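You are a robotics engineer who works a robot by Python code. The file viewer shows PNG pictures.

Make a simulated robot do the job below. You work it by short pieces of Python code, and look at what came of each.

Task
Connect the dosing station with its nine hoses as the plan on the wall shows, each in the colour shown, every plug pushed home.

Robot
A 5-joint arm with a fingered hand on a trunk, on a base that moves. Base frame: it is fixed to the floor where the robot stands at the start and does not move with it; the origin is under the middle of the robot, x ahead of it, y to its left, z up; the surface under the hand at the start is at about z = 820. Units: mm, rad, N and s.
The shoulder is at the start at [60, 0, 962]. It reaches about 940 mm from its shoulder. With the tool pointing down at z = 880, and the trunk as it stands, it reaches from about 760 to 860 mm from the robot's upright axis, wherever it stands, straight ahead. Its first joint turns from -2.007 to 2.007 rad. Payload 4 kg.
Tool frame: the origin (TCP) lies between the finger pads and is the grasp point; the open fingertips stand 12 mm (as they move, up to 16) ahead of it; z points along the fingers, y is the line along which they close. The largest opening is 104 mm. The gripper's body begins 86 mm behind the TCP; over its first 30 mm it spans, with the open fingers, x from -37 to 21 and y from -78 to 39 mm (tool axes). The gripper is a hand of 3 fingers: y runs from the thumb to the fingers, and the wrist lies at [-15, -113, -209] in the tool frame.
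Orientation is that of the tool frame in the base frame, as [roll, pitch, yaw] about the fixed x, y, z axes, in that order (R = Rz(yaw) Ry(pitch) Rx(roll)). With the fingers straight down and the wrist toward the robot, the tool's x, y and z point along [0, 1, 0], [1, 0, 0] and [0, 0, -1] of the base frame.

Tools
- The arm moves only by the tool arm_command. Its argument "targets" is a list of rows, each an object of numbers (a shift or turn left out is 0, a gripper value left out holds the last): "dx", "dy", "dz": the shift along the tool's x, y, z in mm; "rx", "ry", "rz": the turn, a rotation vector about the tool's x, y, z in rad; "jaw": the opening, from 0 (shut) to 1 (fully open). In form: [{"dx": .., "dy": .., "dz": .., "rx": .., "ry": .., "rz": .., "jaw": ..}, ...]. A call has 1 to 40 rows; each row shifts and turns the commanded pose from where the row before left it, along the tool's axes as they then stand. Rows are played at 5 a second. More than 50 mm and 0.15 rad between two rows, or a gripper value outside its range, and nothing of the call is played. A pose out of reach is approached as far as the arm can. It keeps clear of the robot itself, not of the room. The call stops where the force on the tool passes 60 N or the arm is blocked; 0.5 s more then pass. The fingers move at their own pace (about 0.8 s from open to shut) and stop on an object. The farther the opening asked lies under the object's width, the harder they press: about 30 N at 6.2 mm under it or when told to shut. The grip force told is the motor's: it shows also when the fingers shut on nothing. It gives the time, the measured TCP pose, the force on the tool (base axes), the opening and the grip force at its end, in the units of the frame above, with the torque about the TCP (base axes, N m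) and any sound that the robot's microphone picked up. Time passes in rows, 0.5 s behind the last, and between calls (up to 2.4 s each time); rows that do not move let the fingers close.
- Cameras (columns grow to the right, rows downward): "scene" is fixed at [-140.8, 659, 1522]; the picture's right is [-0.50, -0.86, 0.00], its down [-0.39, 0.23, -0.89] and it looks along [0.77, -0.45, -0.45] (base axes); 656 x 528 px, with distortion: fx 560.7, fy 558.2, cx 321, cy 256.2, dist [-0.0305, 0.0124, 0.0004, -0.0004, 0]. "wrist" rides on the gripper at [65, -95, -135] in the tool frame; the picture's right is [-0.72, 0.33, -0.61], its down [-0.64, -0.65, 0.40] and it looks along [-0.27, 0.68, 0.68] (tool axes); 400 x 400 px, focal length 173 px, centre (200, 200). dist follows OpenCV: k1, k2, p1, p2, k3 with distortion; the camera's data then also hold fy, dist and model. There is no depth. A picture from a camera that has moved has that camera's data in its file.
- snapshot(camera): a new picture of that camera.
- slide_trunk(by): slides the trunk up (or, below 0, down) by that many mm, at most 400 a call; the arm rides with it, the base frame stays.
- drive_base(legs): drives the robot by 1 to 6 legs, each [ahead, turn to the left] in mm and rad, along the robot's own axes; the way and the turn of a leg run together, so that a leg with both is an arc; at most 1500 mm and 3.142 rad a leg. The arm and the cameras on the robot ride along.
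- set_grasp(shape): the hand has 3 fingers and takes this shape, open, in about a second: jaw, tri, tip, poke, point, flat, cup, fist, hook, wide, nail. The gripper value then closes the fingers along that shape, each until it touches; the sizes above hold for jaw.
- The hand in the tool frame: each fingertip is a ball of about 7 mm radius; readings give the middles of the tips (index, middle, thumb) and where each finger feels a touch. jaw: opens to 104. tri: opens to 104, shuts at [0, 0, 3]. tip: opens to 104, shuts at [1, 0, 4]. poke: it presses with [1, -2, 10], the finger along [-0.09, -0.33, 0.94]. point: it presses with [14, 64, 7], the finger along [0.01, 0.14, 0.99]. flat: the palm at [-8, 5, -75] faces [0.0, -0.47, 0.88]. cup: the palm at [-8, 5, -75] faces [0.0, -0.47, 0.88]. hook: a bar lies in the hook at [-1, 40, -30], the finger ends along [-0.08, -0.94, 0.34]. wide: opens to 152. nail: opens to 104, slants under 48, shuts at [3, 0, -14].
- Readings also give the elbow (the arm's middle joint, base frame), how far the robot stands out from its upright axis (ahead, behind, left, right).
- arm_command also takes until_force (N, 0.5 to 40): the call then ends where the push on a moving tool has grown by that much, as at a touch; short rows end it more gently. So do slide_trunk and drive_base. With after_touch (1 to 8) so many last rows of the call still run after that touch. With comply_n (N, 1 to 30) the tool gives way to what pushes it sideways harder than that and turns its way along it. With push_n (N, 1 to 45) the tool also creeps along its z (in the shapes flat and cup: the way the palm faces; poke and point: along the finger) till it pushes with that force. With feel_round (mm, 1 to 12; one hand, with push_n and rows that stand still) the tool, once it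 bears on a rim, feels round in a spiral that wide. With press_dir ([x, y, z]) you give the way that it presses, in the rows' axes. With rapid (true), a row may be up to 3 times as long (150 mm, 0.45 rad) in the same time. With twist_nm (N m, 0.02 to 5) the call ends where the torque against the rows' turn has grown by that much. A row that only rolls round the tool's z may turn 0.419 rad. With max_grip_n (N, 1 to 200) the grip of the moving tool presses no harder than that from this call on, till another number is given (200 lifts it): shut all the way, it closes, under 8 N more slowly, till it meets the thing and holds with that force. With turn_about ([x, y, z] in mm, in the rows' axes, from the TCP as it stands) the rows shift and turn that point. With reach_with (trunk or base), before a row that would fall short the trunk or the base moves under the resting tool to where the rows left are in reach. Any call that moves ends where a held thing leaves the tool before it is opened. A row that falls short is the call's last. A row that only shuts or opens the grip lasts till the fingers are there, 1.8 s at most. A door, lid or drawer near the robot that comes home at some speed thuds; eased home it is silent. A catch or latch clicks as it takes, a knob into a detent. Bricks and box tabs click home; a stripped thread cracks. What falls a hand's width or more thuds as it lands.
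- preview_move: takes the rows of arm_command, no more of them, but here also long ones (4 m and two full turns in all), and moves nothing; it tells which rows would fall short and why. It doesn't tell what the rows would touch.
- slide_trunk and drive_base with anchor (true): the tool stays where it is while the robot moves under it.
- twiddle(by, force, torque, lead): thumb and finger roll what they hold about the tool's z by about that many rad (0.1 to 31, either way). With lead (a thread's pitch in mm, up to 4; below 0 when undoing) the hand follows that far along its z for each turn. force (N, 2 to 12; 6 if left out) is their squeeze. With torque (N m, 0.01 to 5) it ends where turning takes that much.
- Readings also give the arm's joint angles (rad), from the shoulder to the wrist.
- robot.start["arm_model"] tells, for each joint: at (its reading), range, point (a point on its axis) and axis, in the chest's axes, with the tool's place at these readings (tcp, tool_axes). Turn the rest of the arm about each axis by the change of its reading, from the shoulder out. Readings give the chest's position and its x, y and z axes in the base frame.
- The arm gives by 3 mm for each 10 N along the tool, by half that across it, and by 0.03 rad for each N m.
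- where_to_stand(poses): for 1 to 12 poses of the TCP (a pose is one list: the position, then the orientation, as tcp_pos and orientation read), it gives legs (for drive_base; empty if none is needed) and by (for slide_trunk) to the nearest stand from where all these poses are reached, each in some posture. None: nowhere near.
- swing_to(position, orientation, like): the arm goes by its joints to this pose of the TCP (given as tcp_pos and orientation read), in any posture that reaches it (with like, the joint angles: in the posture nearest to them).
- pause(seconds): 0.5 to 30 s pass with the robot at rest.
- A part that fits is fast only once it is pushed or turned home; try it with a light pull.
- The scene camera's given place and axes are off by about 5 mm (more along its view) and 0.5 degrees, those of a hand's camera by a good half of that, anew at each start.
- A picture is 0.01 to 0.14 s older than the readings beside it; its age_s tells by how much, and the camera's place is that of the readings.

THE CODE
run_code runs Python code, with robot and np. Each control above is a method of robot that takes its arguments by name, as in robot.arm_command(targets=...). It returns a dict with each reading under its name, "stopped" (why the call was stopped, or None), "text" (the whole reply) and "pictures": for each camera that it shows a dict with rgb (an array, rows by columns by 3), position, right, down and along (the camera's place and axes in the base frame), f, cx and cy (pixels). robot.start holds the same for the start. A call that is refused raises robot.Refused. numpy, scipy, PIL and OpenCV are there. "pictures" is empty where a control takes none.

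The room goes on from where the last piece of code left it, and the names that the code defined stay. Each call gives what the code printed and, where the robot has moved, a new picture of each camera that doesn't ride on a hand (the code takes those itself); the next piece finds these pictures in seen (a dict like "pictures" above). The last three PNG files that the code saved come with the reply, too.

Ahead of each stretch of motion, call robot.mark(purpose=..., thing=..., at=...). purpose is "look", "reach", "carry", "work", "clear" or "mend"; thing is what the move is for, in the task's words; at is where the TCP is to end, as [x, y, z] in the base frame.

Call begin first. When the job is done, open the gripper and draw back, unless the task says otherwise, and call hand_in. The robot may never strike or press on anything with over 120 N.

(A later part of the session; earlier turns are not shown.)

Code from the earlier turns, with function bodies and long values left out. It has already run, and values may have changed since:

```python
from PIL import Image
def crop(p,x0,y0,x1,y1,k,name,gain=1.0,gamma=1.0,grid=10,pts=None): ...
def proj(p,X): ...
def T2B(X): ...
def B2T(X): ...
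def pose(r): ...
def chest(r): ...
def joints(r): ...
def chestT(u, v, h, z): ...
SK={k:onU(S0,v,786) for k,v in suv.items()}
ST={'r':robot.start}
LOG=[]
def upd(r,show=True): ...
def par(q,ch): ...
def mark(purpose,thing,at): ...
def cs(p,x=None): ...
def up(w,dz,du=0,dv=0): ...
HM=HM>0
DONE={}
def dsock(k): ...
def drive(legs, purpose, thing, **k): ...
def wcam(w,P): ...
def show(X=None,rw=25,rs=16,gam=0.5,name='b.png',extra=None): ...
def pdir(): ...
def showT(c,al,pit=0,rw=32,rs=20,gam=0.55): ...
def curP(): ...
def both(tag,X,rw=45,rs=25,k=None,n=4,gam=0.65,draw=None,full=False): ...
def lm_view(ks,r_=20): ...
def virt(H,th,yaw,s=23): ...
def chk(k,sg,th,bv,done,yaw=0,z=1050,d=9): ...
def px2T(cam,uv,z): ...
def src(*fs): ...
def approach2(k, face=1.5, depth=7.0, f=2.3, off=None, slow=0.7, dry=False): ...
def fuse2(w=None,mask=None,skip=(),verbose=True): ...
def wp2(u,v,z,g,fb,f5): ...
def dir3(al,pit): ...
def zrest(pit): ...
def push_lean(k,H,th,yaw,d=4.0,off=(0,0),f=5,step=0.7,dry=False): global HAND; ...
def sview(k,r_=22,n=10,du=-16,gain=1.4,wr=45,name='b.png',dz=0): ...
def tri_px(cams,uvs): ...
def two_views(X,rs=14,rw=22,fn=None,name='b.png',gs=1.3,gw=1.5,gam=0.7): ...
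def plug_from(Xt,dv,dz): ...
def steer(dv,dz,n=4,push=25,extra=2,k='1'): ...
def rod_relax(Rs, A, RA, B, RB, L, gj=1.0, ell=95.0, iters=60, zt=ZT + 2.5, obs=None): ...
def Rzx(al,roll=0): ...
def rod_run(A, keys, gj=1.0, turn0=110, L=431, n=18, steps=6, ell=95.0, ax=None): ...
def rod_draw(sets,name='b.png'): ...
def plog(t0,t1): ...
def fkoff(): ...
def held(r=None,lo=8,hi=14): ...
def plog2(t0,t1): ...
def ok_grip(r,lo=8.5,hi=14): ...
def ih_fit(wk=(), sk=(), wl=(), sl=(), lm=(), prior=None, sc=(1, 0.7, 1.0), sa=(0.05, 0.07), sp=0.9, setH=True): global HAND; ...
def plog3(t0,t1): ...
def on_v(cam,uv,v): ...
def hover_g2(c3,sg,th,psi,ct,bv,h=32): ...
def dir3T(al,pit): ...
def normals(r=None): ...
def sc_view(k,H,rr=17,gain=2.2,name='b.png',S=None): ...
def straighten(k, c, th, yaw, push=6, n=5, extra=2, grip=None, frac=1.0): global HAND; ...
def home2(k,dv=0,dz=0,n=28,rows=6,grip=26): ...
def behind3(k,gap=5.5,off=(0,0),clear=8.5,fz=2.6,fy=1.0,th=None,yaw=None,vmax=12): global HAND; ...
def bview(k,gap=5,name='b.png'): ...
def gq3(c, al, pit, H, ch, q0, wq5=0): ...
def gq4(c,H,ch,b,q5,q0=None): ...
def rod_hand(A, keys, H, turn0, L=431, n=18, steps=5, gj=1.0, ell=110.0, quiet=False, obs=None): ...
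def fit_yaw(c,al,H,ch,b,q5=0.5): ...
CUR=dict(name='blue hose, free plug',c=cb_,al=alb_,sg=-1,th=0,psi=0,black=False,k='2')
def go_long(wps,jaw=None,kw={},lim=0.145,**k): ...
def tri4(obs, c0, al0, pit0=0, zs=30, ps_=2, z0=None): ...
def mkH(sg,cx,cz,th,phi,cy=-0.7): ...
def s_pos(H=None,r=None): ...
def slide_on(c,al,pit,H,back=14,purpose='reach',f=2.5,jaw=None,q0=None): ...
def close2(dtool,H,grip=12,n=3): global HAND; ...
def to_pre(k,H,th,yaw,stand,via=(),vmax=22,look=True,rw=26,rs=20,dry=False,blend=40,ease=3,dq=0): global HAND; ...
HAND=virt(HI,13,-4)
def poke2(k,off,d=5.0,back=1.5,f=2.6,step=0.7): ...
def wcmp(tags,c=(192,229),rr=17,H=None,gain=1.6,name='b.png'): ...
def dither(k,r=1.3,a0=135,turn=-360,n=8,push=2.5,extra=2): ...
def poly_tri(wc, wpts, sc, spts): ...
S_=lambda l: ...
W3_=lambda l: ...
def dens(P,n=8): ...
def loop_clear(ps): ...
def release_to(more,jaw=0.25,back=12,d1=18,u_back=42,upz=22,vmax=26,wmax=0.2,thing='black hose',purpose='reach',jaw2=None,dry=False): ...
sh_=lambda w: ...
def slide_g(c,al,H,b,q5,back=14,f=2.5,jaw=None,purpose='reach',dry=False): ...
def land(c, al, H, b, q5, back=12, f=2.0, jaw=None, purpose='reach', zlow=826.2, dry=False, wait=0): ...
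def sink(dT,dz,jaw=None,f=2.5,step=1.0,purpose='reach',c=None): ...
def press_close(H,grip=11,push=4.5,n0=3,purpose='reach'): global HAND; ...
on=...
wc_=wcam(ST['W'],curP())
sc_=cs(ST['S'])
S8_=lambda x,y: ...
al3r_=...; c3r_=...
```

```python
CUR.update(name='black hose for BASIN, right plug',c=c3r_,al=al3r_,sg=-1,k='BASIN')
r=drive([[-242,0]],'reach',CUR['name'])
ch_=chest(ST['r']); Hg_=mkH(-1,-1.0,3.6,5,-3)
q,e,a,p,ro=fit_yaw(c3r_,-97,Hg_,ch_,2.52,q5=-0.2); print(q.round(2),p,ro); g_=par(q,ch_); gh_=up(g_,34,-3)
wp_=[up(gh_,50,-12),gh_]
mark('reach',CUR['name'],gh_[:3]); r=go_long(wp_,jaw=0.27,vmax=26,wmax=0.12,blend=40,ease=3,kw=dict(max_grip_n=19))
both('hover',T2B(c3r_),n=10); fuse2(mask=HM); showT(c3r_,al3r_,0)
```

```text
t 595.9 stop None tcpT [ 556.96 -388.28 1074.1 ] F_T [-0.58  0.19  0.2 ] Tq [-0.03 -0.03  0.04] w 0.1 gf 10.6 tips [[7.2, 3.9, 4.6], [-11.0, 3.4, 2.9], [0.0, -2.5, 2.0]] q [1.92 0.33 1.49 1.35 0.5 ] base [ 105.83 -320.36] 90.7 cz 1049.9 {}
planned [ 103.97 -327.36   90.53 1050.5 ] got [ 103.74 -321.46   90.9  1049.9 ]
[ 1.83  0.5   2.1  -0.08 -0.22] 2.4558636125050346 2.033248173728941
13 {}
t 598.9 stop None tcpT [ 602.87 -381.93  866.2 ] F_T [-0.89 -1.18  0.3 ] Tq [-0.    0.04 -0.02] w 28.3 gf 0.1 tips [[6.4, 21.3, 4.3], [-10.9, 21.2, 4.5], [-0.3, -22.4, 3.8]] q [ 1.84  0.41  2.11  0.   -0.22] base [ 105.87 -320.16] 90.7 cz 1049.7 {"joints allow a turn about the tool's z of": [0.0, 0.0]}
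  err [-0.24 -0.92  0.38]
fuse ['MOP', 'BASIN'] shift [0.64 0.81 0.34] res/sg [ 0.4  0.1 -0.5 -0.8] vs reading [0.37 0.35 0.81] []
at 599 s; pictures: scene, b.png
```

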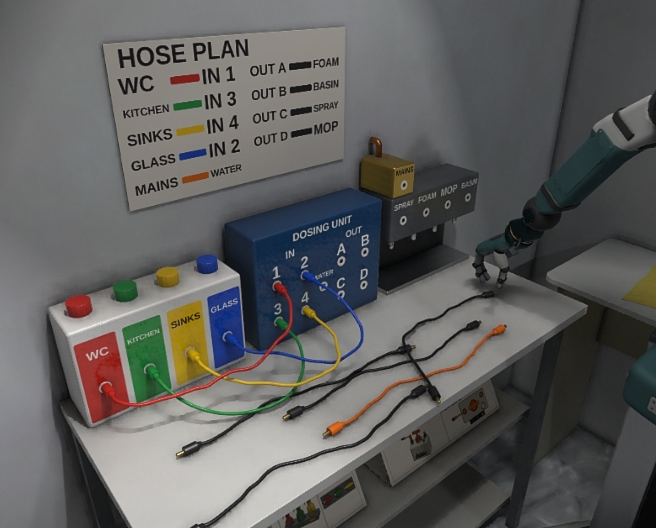

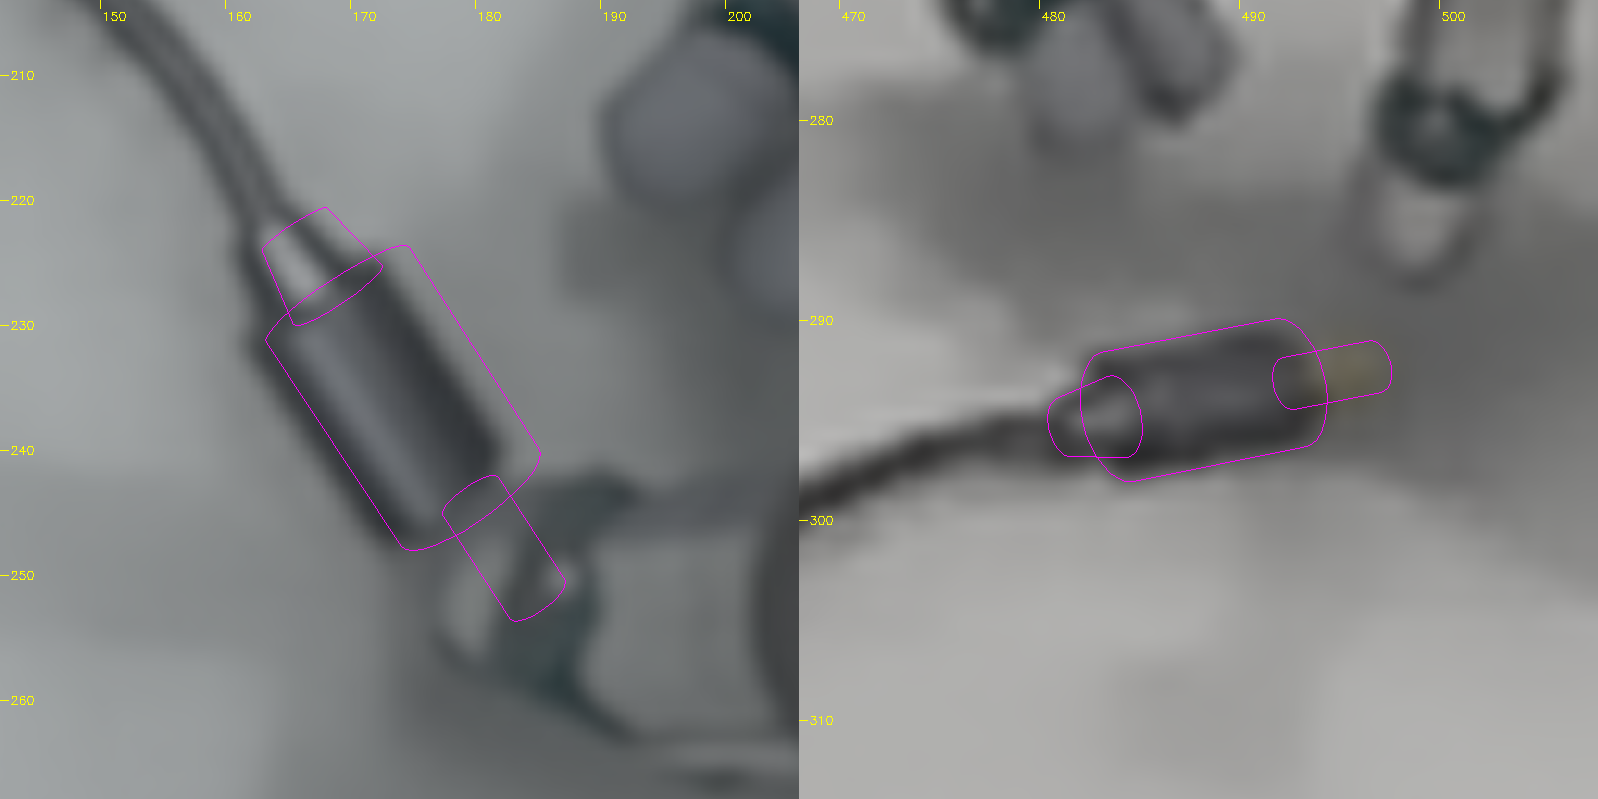

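```python
wc_=wcam(ST['W'],curP())
c_,al_,_=tri4([(wc_,[(11,(176.9,244.0),0.5),(-11,(167.0,228.3),0.4),(-18.5,(163.4,222.6),0.6)]),(cs(ST['S']),[(23,(496,292.6),0.8),(-11,(484.3,294.6),0.8)])],c3r_,al3r_,zs=0.1,ps_=0.01)
Hg_=mkH(-1,-1.0,3.6,7,-3); al_h=al_+13
r=land(c_,al_h,Hg_,2.50,-0.2,jaw=0.27); showT(c_,al_,0)
```

```text
plug [ 602.92 -379.64  828.41] [-111.7    0. ] +- [0.4 0.4 0.1] [1.8 0.6] [-0.4 -0.9  0.1  0.   0.5  0.7  0.6  0.8  0.1  1.   0.1  0.1]
[ 1.83  0.49  2.13 -0.12 -0.18] al -98.7 pit -0.7 roll 0.7 tips z [827.4 829.2 828.8]
{} {}
t 601.6 stop stopped in row 9: the force on the tool changed by as much as was asked; the commanded pose now lies on the row's line, as far along as the tool got tcpT [ 602.75 -380.09  834.  ] F_T [-0.18 -1.19  2.7 ] Tq [ 0.01 -0.08  0.01] w 27.1 gf 0.0 tips [[6.4, 21.3, 4.3], [-10.9, 21.2, 4.5], [-0.3, -22.4, 3.8]] q [ 1.83  0.48  2.13 -0.11 -0.19] base [ 105.87 -320.16] 90.7 cz 1049.7 {'touch': [[9.3, 22.3, 12.1], None, None], "joints allow a turn about the tool's z of": [0.0, 0.0], 'stopped in row 9': "the force on the tool changed by as much as was asked; the commanded pose now lies on the row's line, as far along as the tool got"}
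fuse ['MOP'] shift [ 0.27  0.6  -0.23] res/sg [-0.2 -0.2] vs reading [-0.14  0.61 -0.4 ] []
plug in tool [0.45 0.4  5.17] want [-1.  -0.7  3.6] tips z [828.69 830.45 830.59]
at 602 s; pictures: scene, b.png
```

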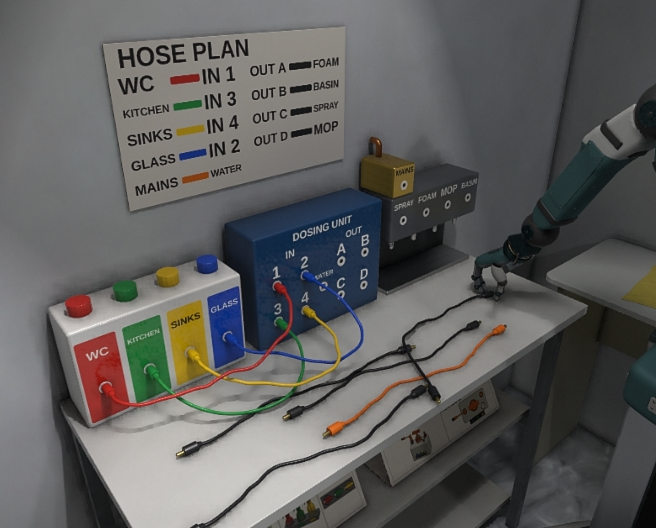

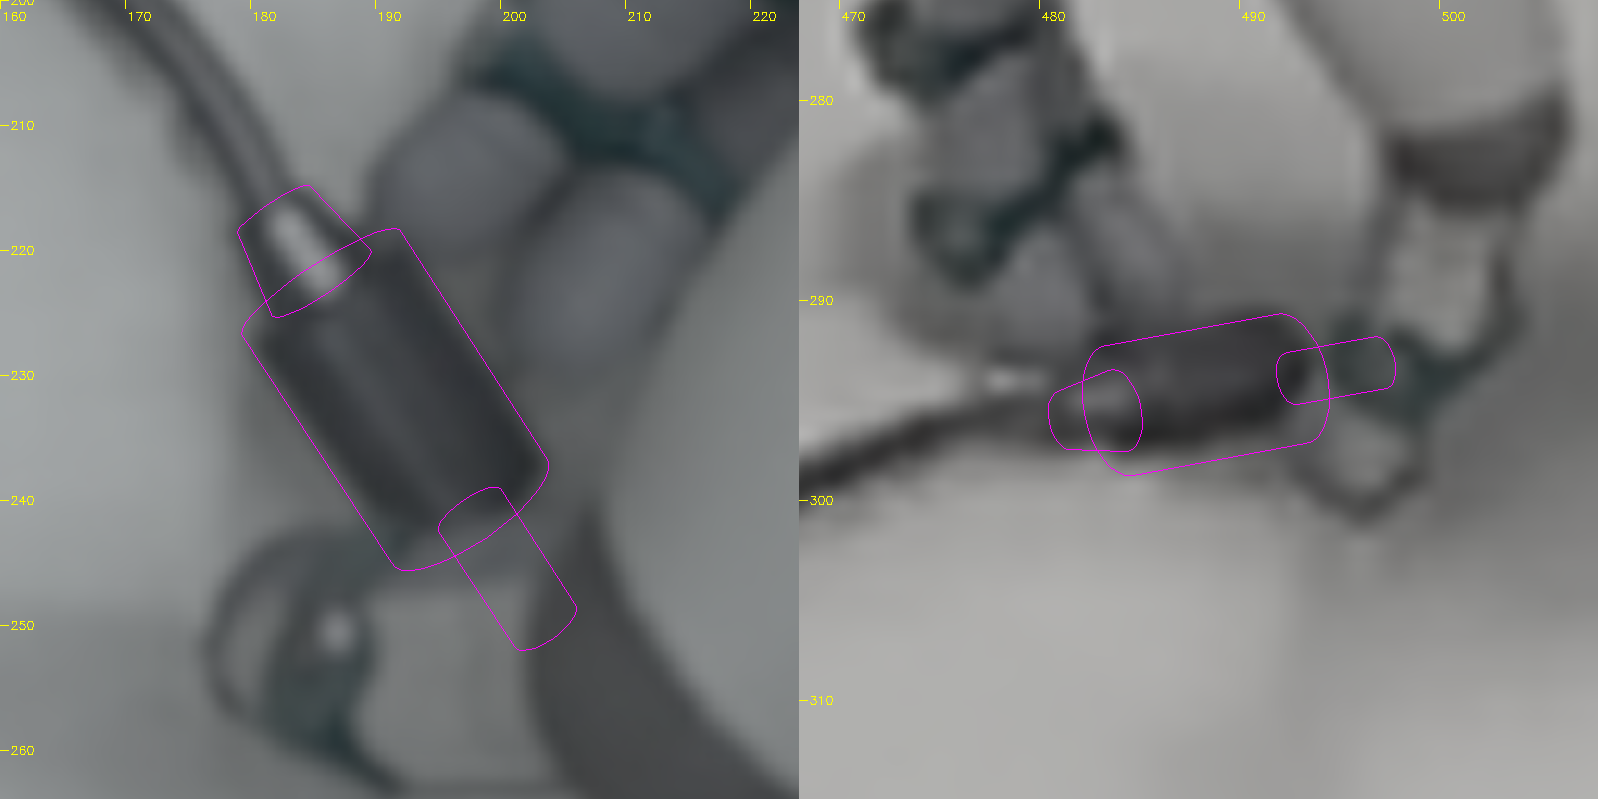

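```python
def press_close(H,d=(0,0),grip=19,push=3.5,n0=1,purpose='reach'):
    global HAND
    p0,R0_=pose(ST['r']); mark(purpose,CUR['name'],p0+R0_@np.r_[d,0.5])
    rows=([dict(dx=float(d[0]),dy=float(d[1]))] if np.any(d) else [])+[{}]*n0+[dict(jaw=0.0)]+[{}]*2
    r=upd(robot.arm_command(targets=rows,push_n=push,max_grip_n=grip)); p,R=pose(r)
    HAND=dict(c=H['c']-R.T@(p-p0),a=H['a']); HAND['c'][1]=np.mean([np.mean([t[1] for t in r['fingertips'][:2]]),r['fingertips'][2][1]]); normals(); print('tips z',(p+np.array(r['fingertips'])@R.T)[:,2],HAND)
    both('closed',p,n=10); fuse2(mask=HM); p,R=curP(); show(p+R@HAND['c'],rw=30,rs=16,gam=0.5); return r
r=press_close(mkH(-1,0.0,5.17,6.5,-3),d=(2.0,0.6)); s_pos()
```

```text
t 603.5 stop None tcpT [ 603.21 -377.73  833.4 ] F_T [ 0.18 -0.13  3.3 ] Tq [ 0.03 -0.01 -0.02] w 9.8 gf 19.3 tips [[5.6, 11.1, 4.5], [-10.9, 10.7, 3.4], [0.0, -14.6, 2.9]] q [ 1.83  0.49  2.13 -0.12 -0.18] base [ 105.87 -320.16] 90.7 cz 1049.7 {'mean force': [1.04, -0.4, 3.15], 'touch': [[6.5, 7.8, 4.5], [-9.1, 5.2, 4.3], [-1.4, -10.4, 3.9]], "joints allow a turn about the tool's z of": [0.0, 0.0]}
normals [[0.9, -3.3, 0.0], [1.8, -5.5, 0.9], [-1.4, 4.2, 1.0]]
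tips z [828.18 831.09 830.69] {'c': array([-2.44, -1.85,  4.84]), 'a': array([-0.99, -0.05,  0.11])}
fuse ['MOP'] shift [ 0.3   0.52 -0.56] res/sg [-0.3 -0.2] vs reading [-0.06  0.12 -0.18] []
s index/middle/thumb [-8.7  7.6 -2. ] off z [ 0.6 -2.3 -1.7] radial [12.5 13.2 13. ]
at 603 s; pictures: scene, b.png
```

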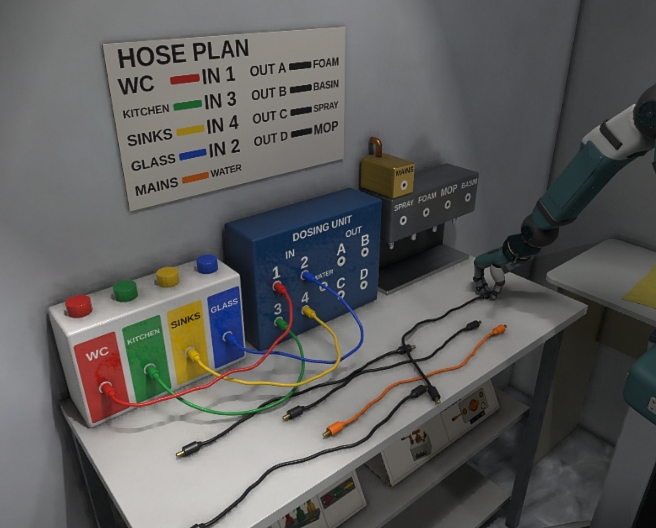

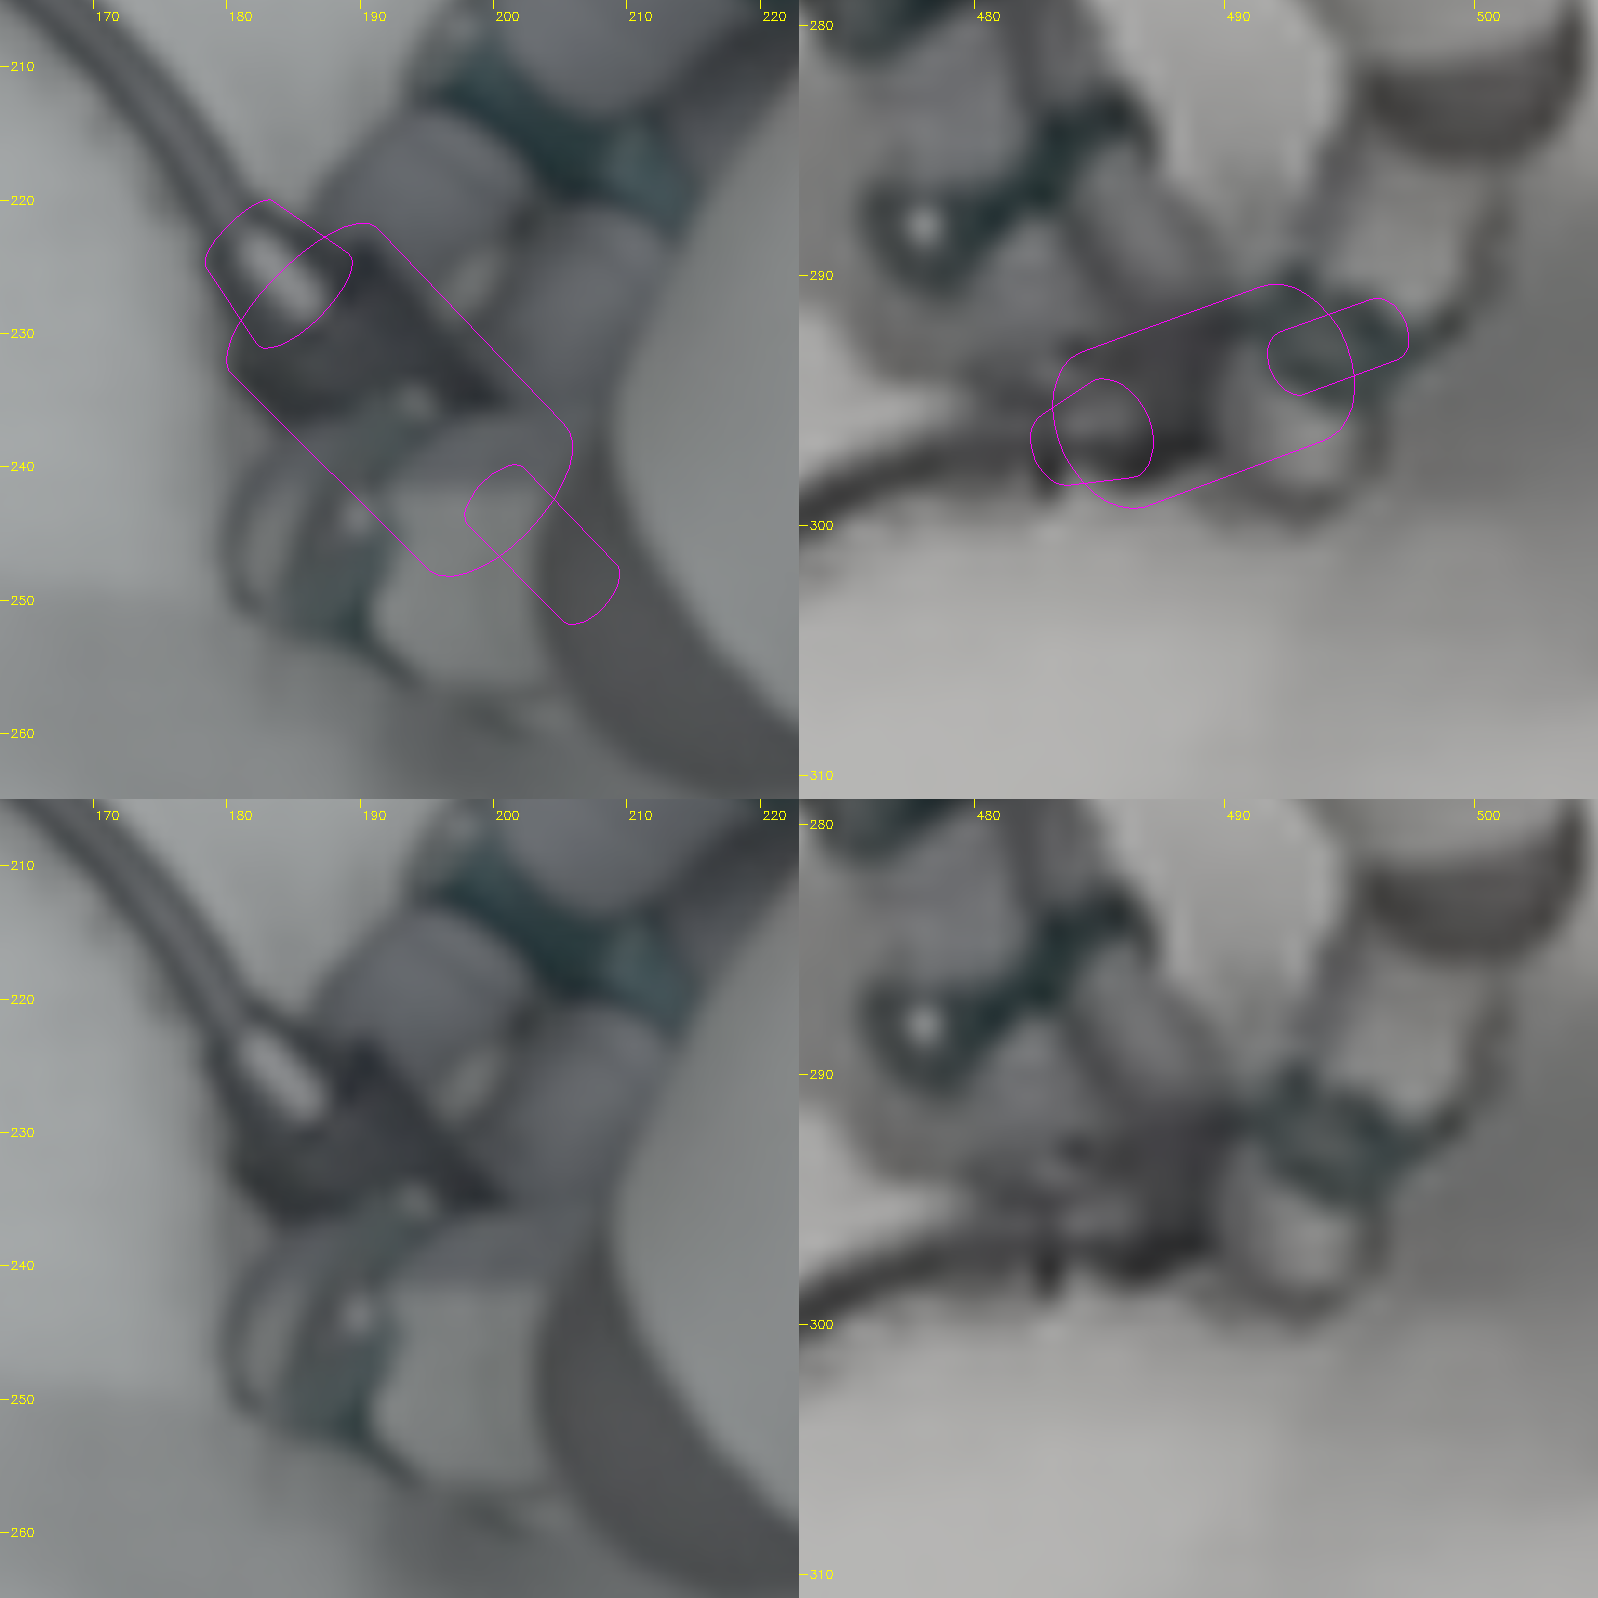

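```python
HI=dict(HAND); g0_=par(joints(ST['r']),chest(ST['r']))
via_=[up(g0_,35,5,-5),lambda g:wp2(675,-470,915,g,0.4,0.2),lambda g:wp2(690,-480,1000,g,0.9,0.8)]
to_pre('BASIN',HI,8,-3,18,via=via_,dry=True)
r=to_pre('BASIN',HI,8,-3,18,via=via_,vmax=20,ease=4)
```

```text
[ 1.86  0.82  0.88  1.36 -1.96] in {'disp': (2.4, 1)}
23 {'disp': (22.0, 7)}
[[603, -378, 838, -99, 0], [611, -387, 865, -98, 1], [634, -416, 886, -94, 3], [657, -447, 903, -89, 6], [672, -465, 923, -78, 8], [679, -472, 940, -66, 10], [682, -475, 957, -54, 10], [686, -477, 973, -41, 9], [690, -478, 988, -29, 7], [698, -478, 1002, -16, 4], [711, -475, 1010, -4, 2], [717, -473, 1013, 1, 1]]
[ 1.86  0.82  0.88  1.36 -1.96] in {'disp': (2.4, 1)}
24 {'disp': (22.0, 7)}
t 608.8 stop None tcpT [ 717.25 -473.2  1009.2 ] F_T [0.7 0.6 0.5] Tq [-0.03  0.   -0.02] w 9.6 gf 18.6 tips [[7.3, 11.8, 3.7], [-10.9, 10.7, 3.4], [0.0, -14.6, 2.9]] q [ 1.86  0.82  0.88  1.36 -1.96] base [ 105.87 -320.16] 90.7 cz 1049.7 {'touch': [[6.6, 6.9, 5.5], [-10.9, 4.6, 4.5], [0.4, -9.4, 4.3]], "joints allow a turn about the tool's z of": [0.0, 0.0]}
  err [-0.02 -0.25 -3.4 ]
normals [[-0.7, -4.9, 1.8], [0.0, -6.1, 1.1], [0.4, 5.2, 1.4]]
fuse ['A', 'B', 'D', 'SPRAY', '4'] shift [ 0.95 -0.18  0.2 ] res/sg [ 0.2  0.3  0.7  0.   0.2  0.5 -0.2 -0.1 -1.2 -0.3] vs reading [0.98 0.37 0.46] [('3', [6.5, -3.4], 8.3), ('4', [4.4, -1.8], 7.2)]
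true tip-socket [-20.38   0.23  -2.8 ]
at 610 s; pictures: scene, b.png
```

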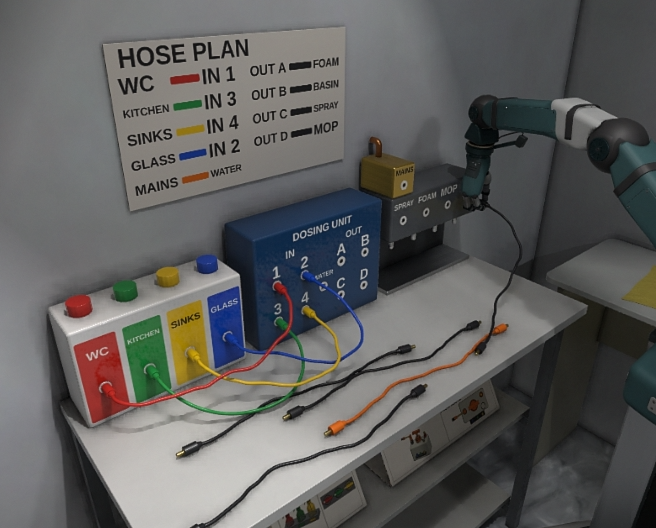

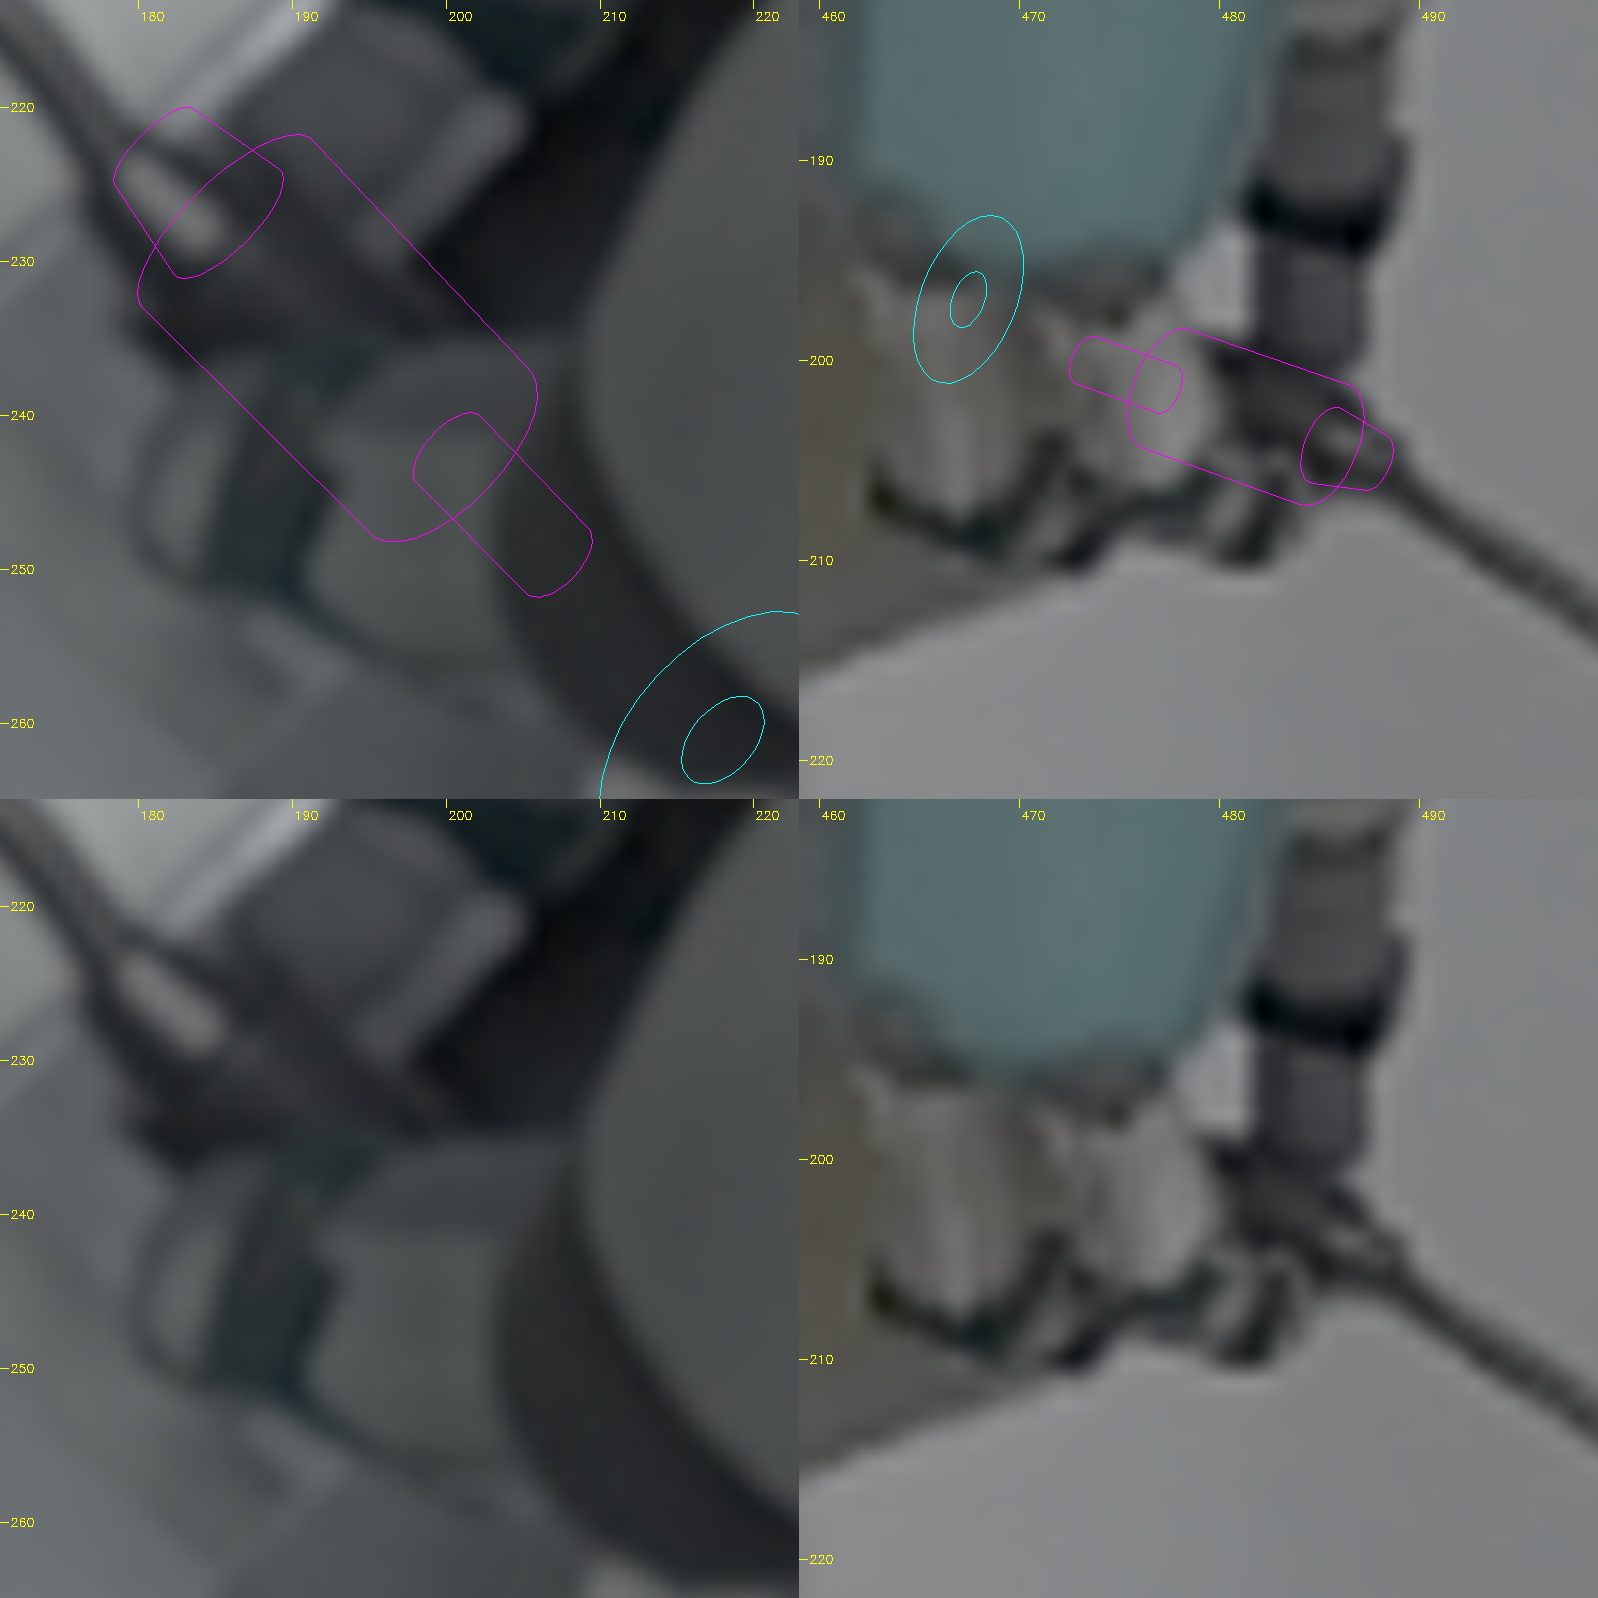

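```python
both('pre BASIN',T2B(SK['BASIN']),n=24); fuse2()
HI=ih_fit(wk=[(-18.5,(178.8,222.9),0.5),(-11,(183.6,228.8),0.7)],sk=[(-18.5,(488.3,204.8),0.4)],sl=[((481,202),0.5)],prior=mkH(-1,-2.4,6.0,0,-2,cy=-1.7),sc=(0.8,0.4,1.0),sa=(0.035,0.1))
p,R=curP(); print('true tip-socket',B2T(p+R@(HAND['c']+23*HAND['a']))-SK['BASIN']); show(p+R@(HAND['c']-6*HAND['a']),rw=20,rs=14,gam=0.4,extra=dsock('BASIN'))
crop(ST['W'],0,0,400,400,3,'a.png',gamma=0.6,grid=50)
```

```text
fuse ['B', 'SPRAY'] shift [ 0.92 -0.27  0.15] res/sg [ 0.8  0.4 -0.4  0.2] vs reading [0.95 0.27 0.41] [('3', [9.0, -4.6], 8.7), ('4', [7.5, -3.5], 6.8)]
c [-1.21 -1.9   5.96] yaw -1.9 theta 1.3 tip [-24.19  -2.65   6.47] +- [0.8  1.94] pose shift [ 0.22 -0.37  1.14] res [ 1.5 -0.5 -0.   0.1  0.2  0.2 -0.4  1.3  0.5  1.3  0.9 -1.   0.   1.   0.7]
true tip-socket [-21.4    0.55  -1.29]
at 610 s; pictures: b.png, a.png
```

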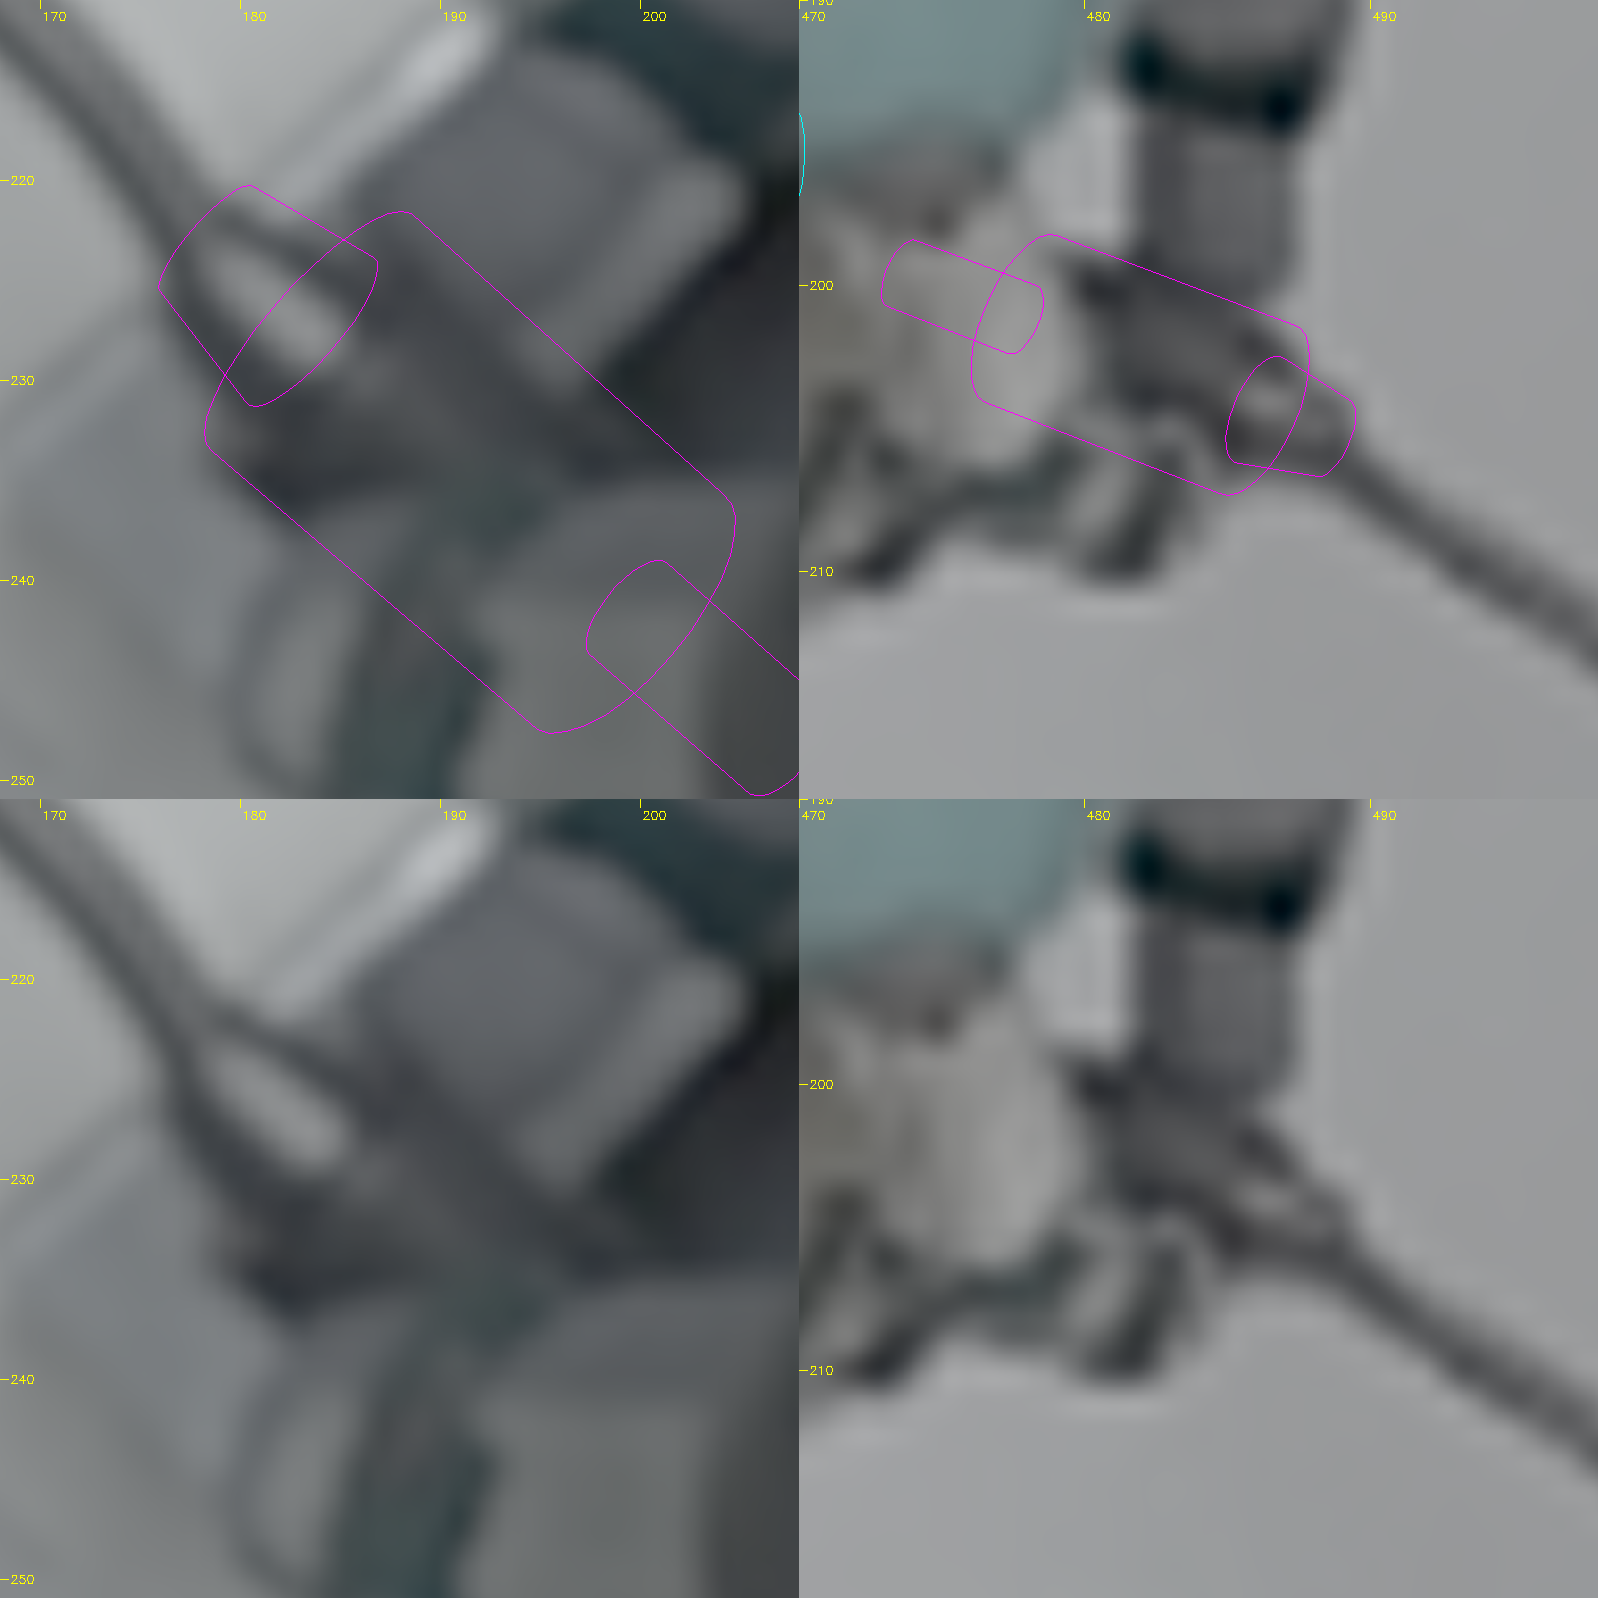

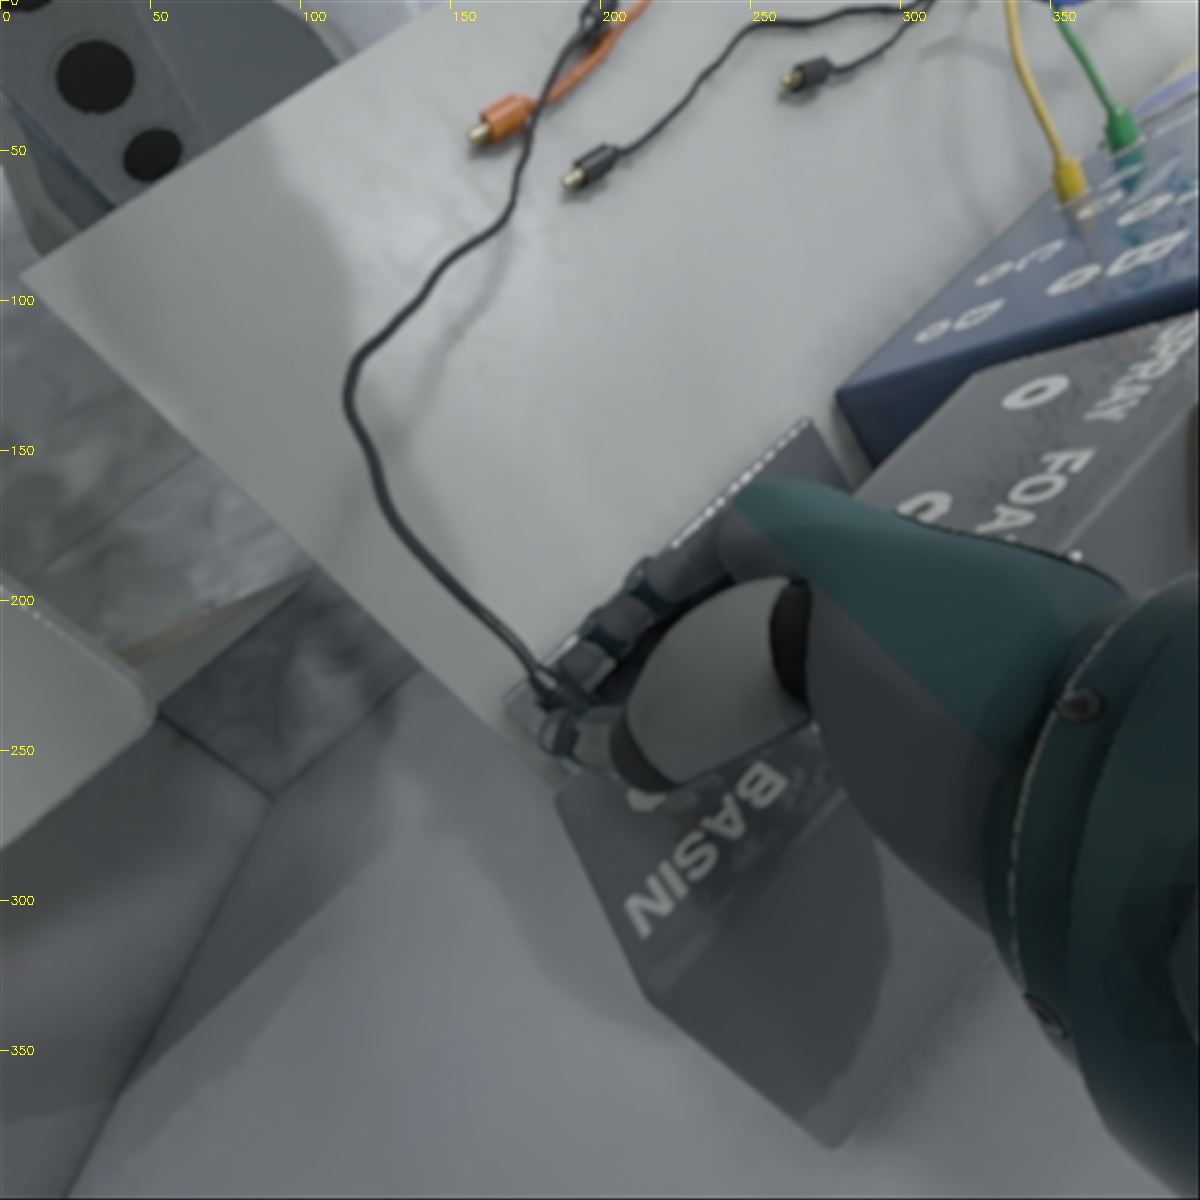

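```python
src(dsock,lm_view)
wc_=wcam(ST['W'],curP()); out=[]
for k in ('BASIN','FOAM','SPRAY'):
    c=proj(wc_,T2B(SK[k]))[0].round(); r_=18; kk=300/r_; o=crop(wc_,c[0]-r_,c[1]-r_,c[0]+r_,c[1]+r_,kk,None,gamma=0.6); dsock(k)(o,wc_,c[0]-r_,c[1]-r_,kk); out.append(o[:599,:599])
Image.fromarray(np.hstack(out)).save('a.png')
```

```text
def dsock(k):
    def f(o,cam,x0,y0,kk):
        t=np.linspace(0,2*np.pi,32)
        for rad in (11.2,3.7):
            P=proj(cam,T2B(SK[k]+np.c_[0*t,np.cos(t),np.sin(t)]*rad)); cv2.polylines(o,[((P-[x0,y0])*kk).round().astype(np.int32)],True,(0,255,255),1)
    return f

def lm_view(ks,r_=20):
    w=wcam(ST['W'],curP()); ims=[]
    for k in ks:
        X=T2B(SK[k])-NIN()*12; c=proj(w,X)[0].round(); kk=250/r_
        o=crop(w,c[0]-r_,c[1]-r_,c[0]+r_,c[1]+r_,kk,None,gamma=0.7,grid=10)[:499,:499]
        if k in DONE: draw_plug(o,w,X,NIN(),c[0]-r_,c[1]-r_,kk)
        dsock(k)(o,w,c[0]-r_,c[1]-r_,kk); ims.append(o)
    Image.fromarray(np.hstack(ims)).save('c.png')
at 610 s; pictures: a.png
```

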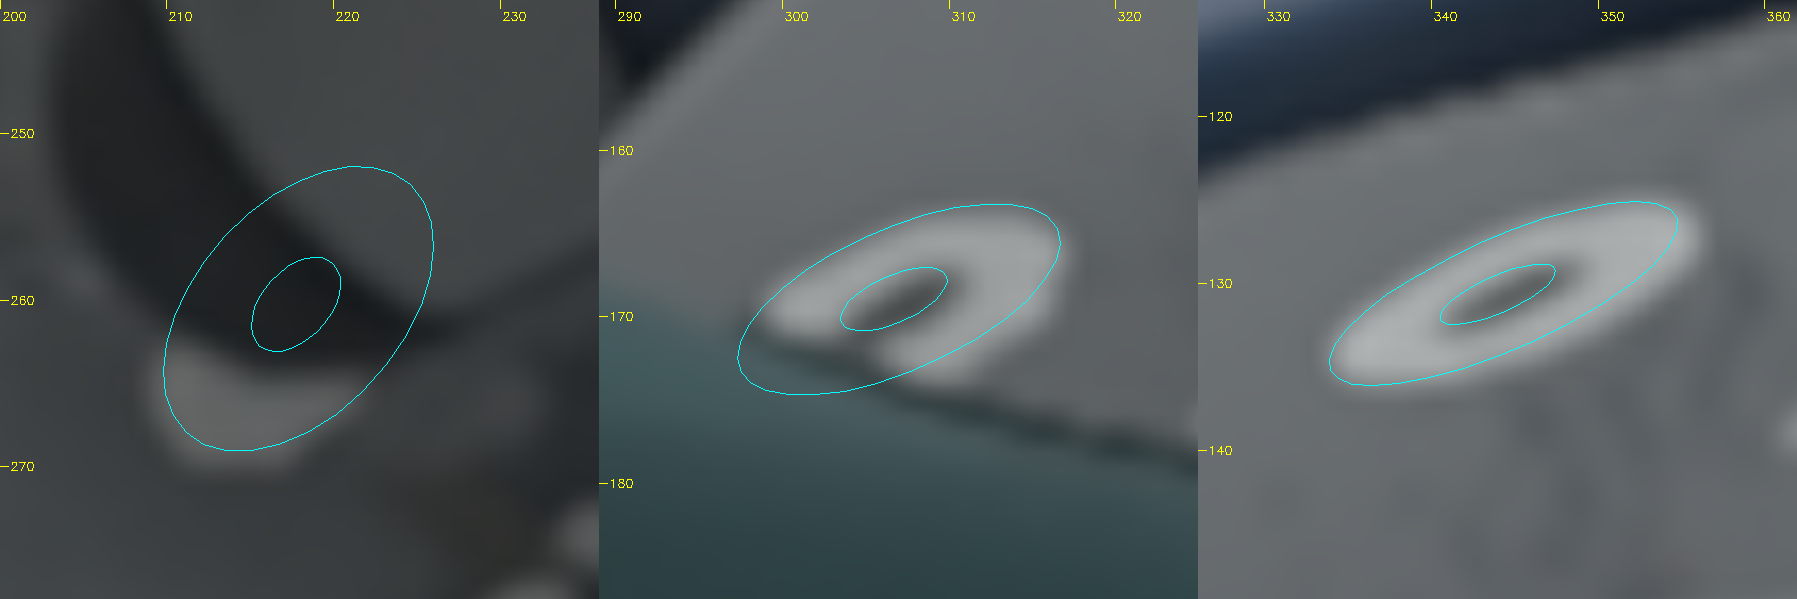

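```python
fuse2(verbose=False)
HI=ih_fit(wk=[(-18.5,(178.8,222.9),0.5),(-11,(183.6,228.8),0.7)],sk=[(-18.5,(488.3,204.8),0.6)],sl=[((481,202),0.7)],wl=[((194.2,237.0),0.7)],lm=[('BASIN',0,(217.5,260.9),0.6),('FOAM',0,(307.3,169.3),0.4),('SPRAY',0,(344.7,130.7),0.4)],prior=mkH(-1,-2.0,6.0,0,-2,cy=-1.7),sc=(0.8,0.4,1.0),sa=(0.035,0.1))
p,R=curP(); print('true tip-socket',B2T(p+R@(HAND['c']+23*HAND['a']))-SK['BASIN'])
HAND=virt(HI,7,-2); t_=approach2('BASIN',face=3,depth=8.5,f=2.6); normals()
both('at BASIN',T2B(SK['BASIN']),n=12); fuse2(); HV_=dict(HAND); HAND=dict(HI); p,R=curP(); print('true tip-socket',B2T(p+R@(HAND['c']+23*HAND['a']))-SK['BASIN']); show(p+R@(HAND['c']+4*HAND['a']),rw=28,rs=16,gam=0.45,extra=dsock('BASIN')); HAND=HV_
```

```text
c [-1.1  -1.93  6.  ] yaw -1.9 theta 1.5 tip [-24.08  -2.68   6.6 ] +- [0.79 1.67] pose shift [ 0.02 -0.08  0.28] res [ 1.1 -0.6 -0.   0.1  0.3  0.  -0.1  0.3  0.3  1.2  0.7 -1.1  0.   1.2  0.1  1.   0.8 -0.1 -0.3 -0.3 -0.4  0.1]
true tip-socket [-21.69   0.72  -2.24]
side corr [-0.72  2.24] turn [1.03 0.07]
16 rows, slow from 7 {'disp': (1.9, 3)}
t 612.2 stop stopped in row 10: the force on the tool changed by as much as was asked; the commanded pose now lies on the row's line, as far along as the tool got tcpT [ 738.37 -474.04 1014.3 ] F_T [-3.08  1.69 -1.1 ] Tq [-0.01 -0.02  0.01] w 9.1 gf 18.8 tips [[5.6, 10.0, 3.9], [-11.3, 9.9, 4.5], [0.3, -12.9, 2.5]] q [ 1.85  0.94  0.66  1.46 -1.93] base [ 105.87 -320.16] 90.7 cz 1049.7 {'touch': [[5.2, 7.8, 5.7], [-11.1, 6.5, 5.2], [-0.2, -9.1, 4.2]], "joints allow a turn about the tool's z of": [0.0, 0.0], 'stopped in row 10': "the force on the tool changed by as much as was asked; the commanded pose now lies on the row's line, as far along as the tool got"}
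tip-socket [ 1.37 -0.92  2.21]
normals [[-0.4, -2.2, 1.8], [0.2, -3.4, 0.7], [-0.5, 3.8, 1.7]]
fuse ['A', 'B', 'SPRAY', 'FOAM', '3', '4'] shift [ 0.73  0.23 -0.3 ] res/sg [-0.5  1.1  0.7  0.5 -0.6  0.5  0.7 -1.1  0.5 -1.3 -0.4 -0.3] vs reading [ 0.56  0.63 -0.98] [('3', [3.3, -1.7], 8.3), ('4', [4.5, -1.9], 7.3)]
true tip-socket [-1.07 -0.32  1.21]
at 614 s; pictures: scene, b.png
```

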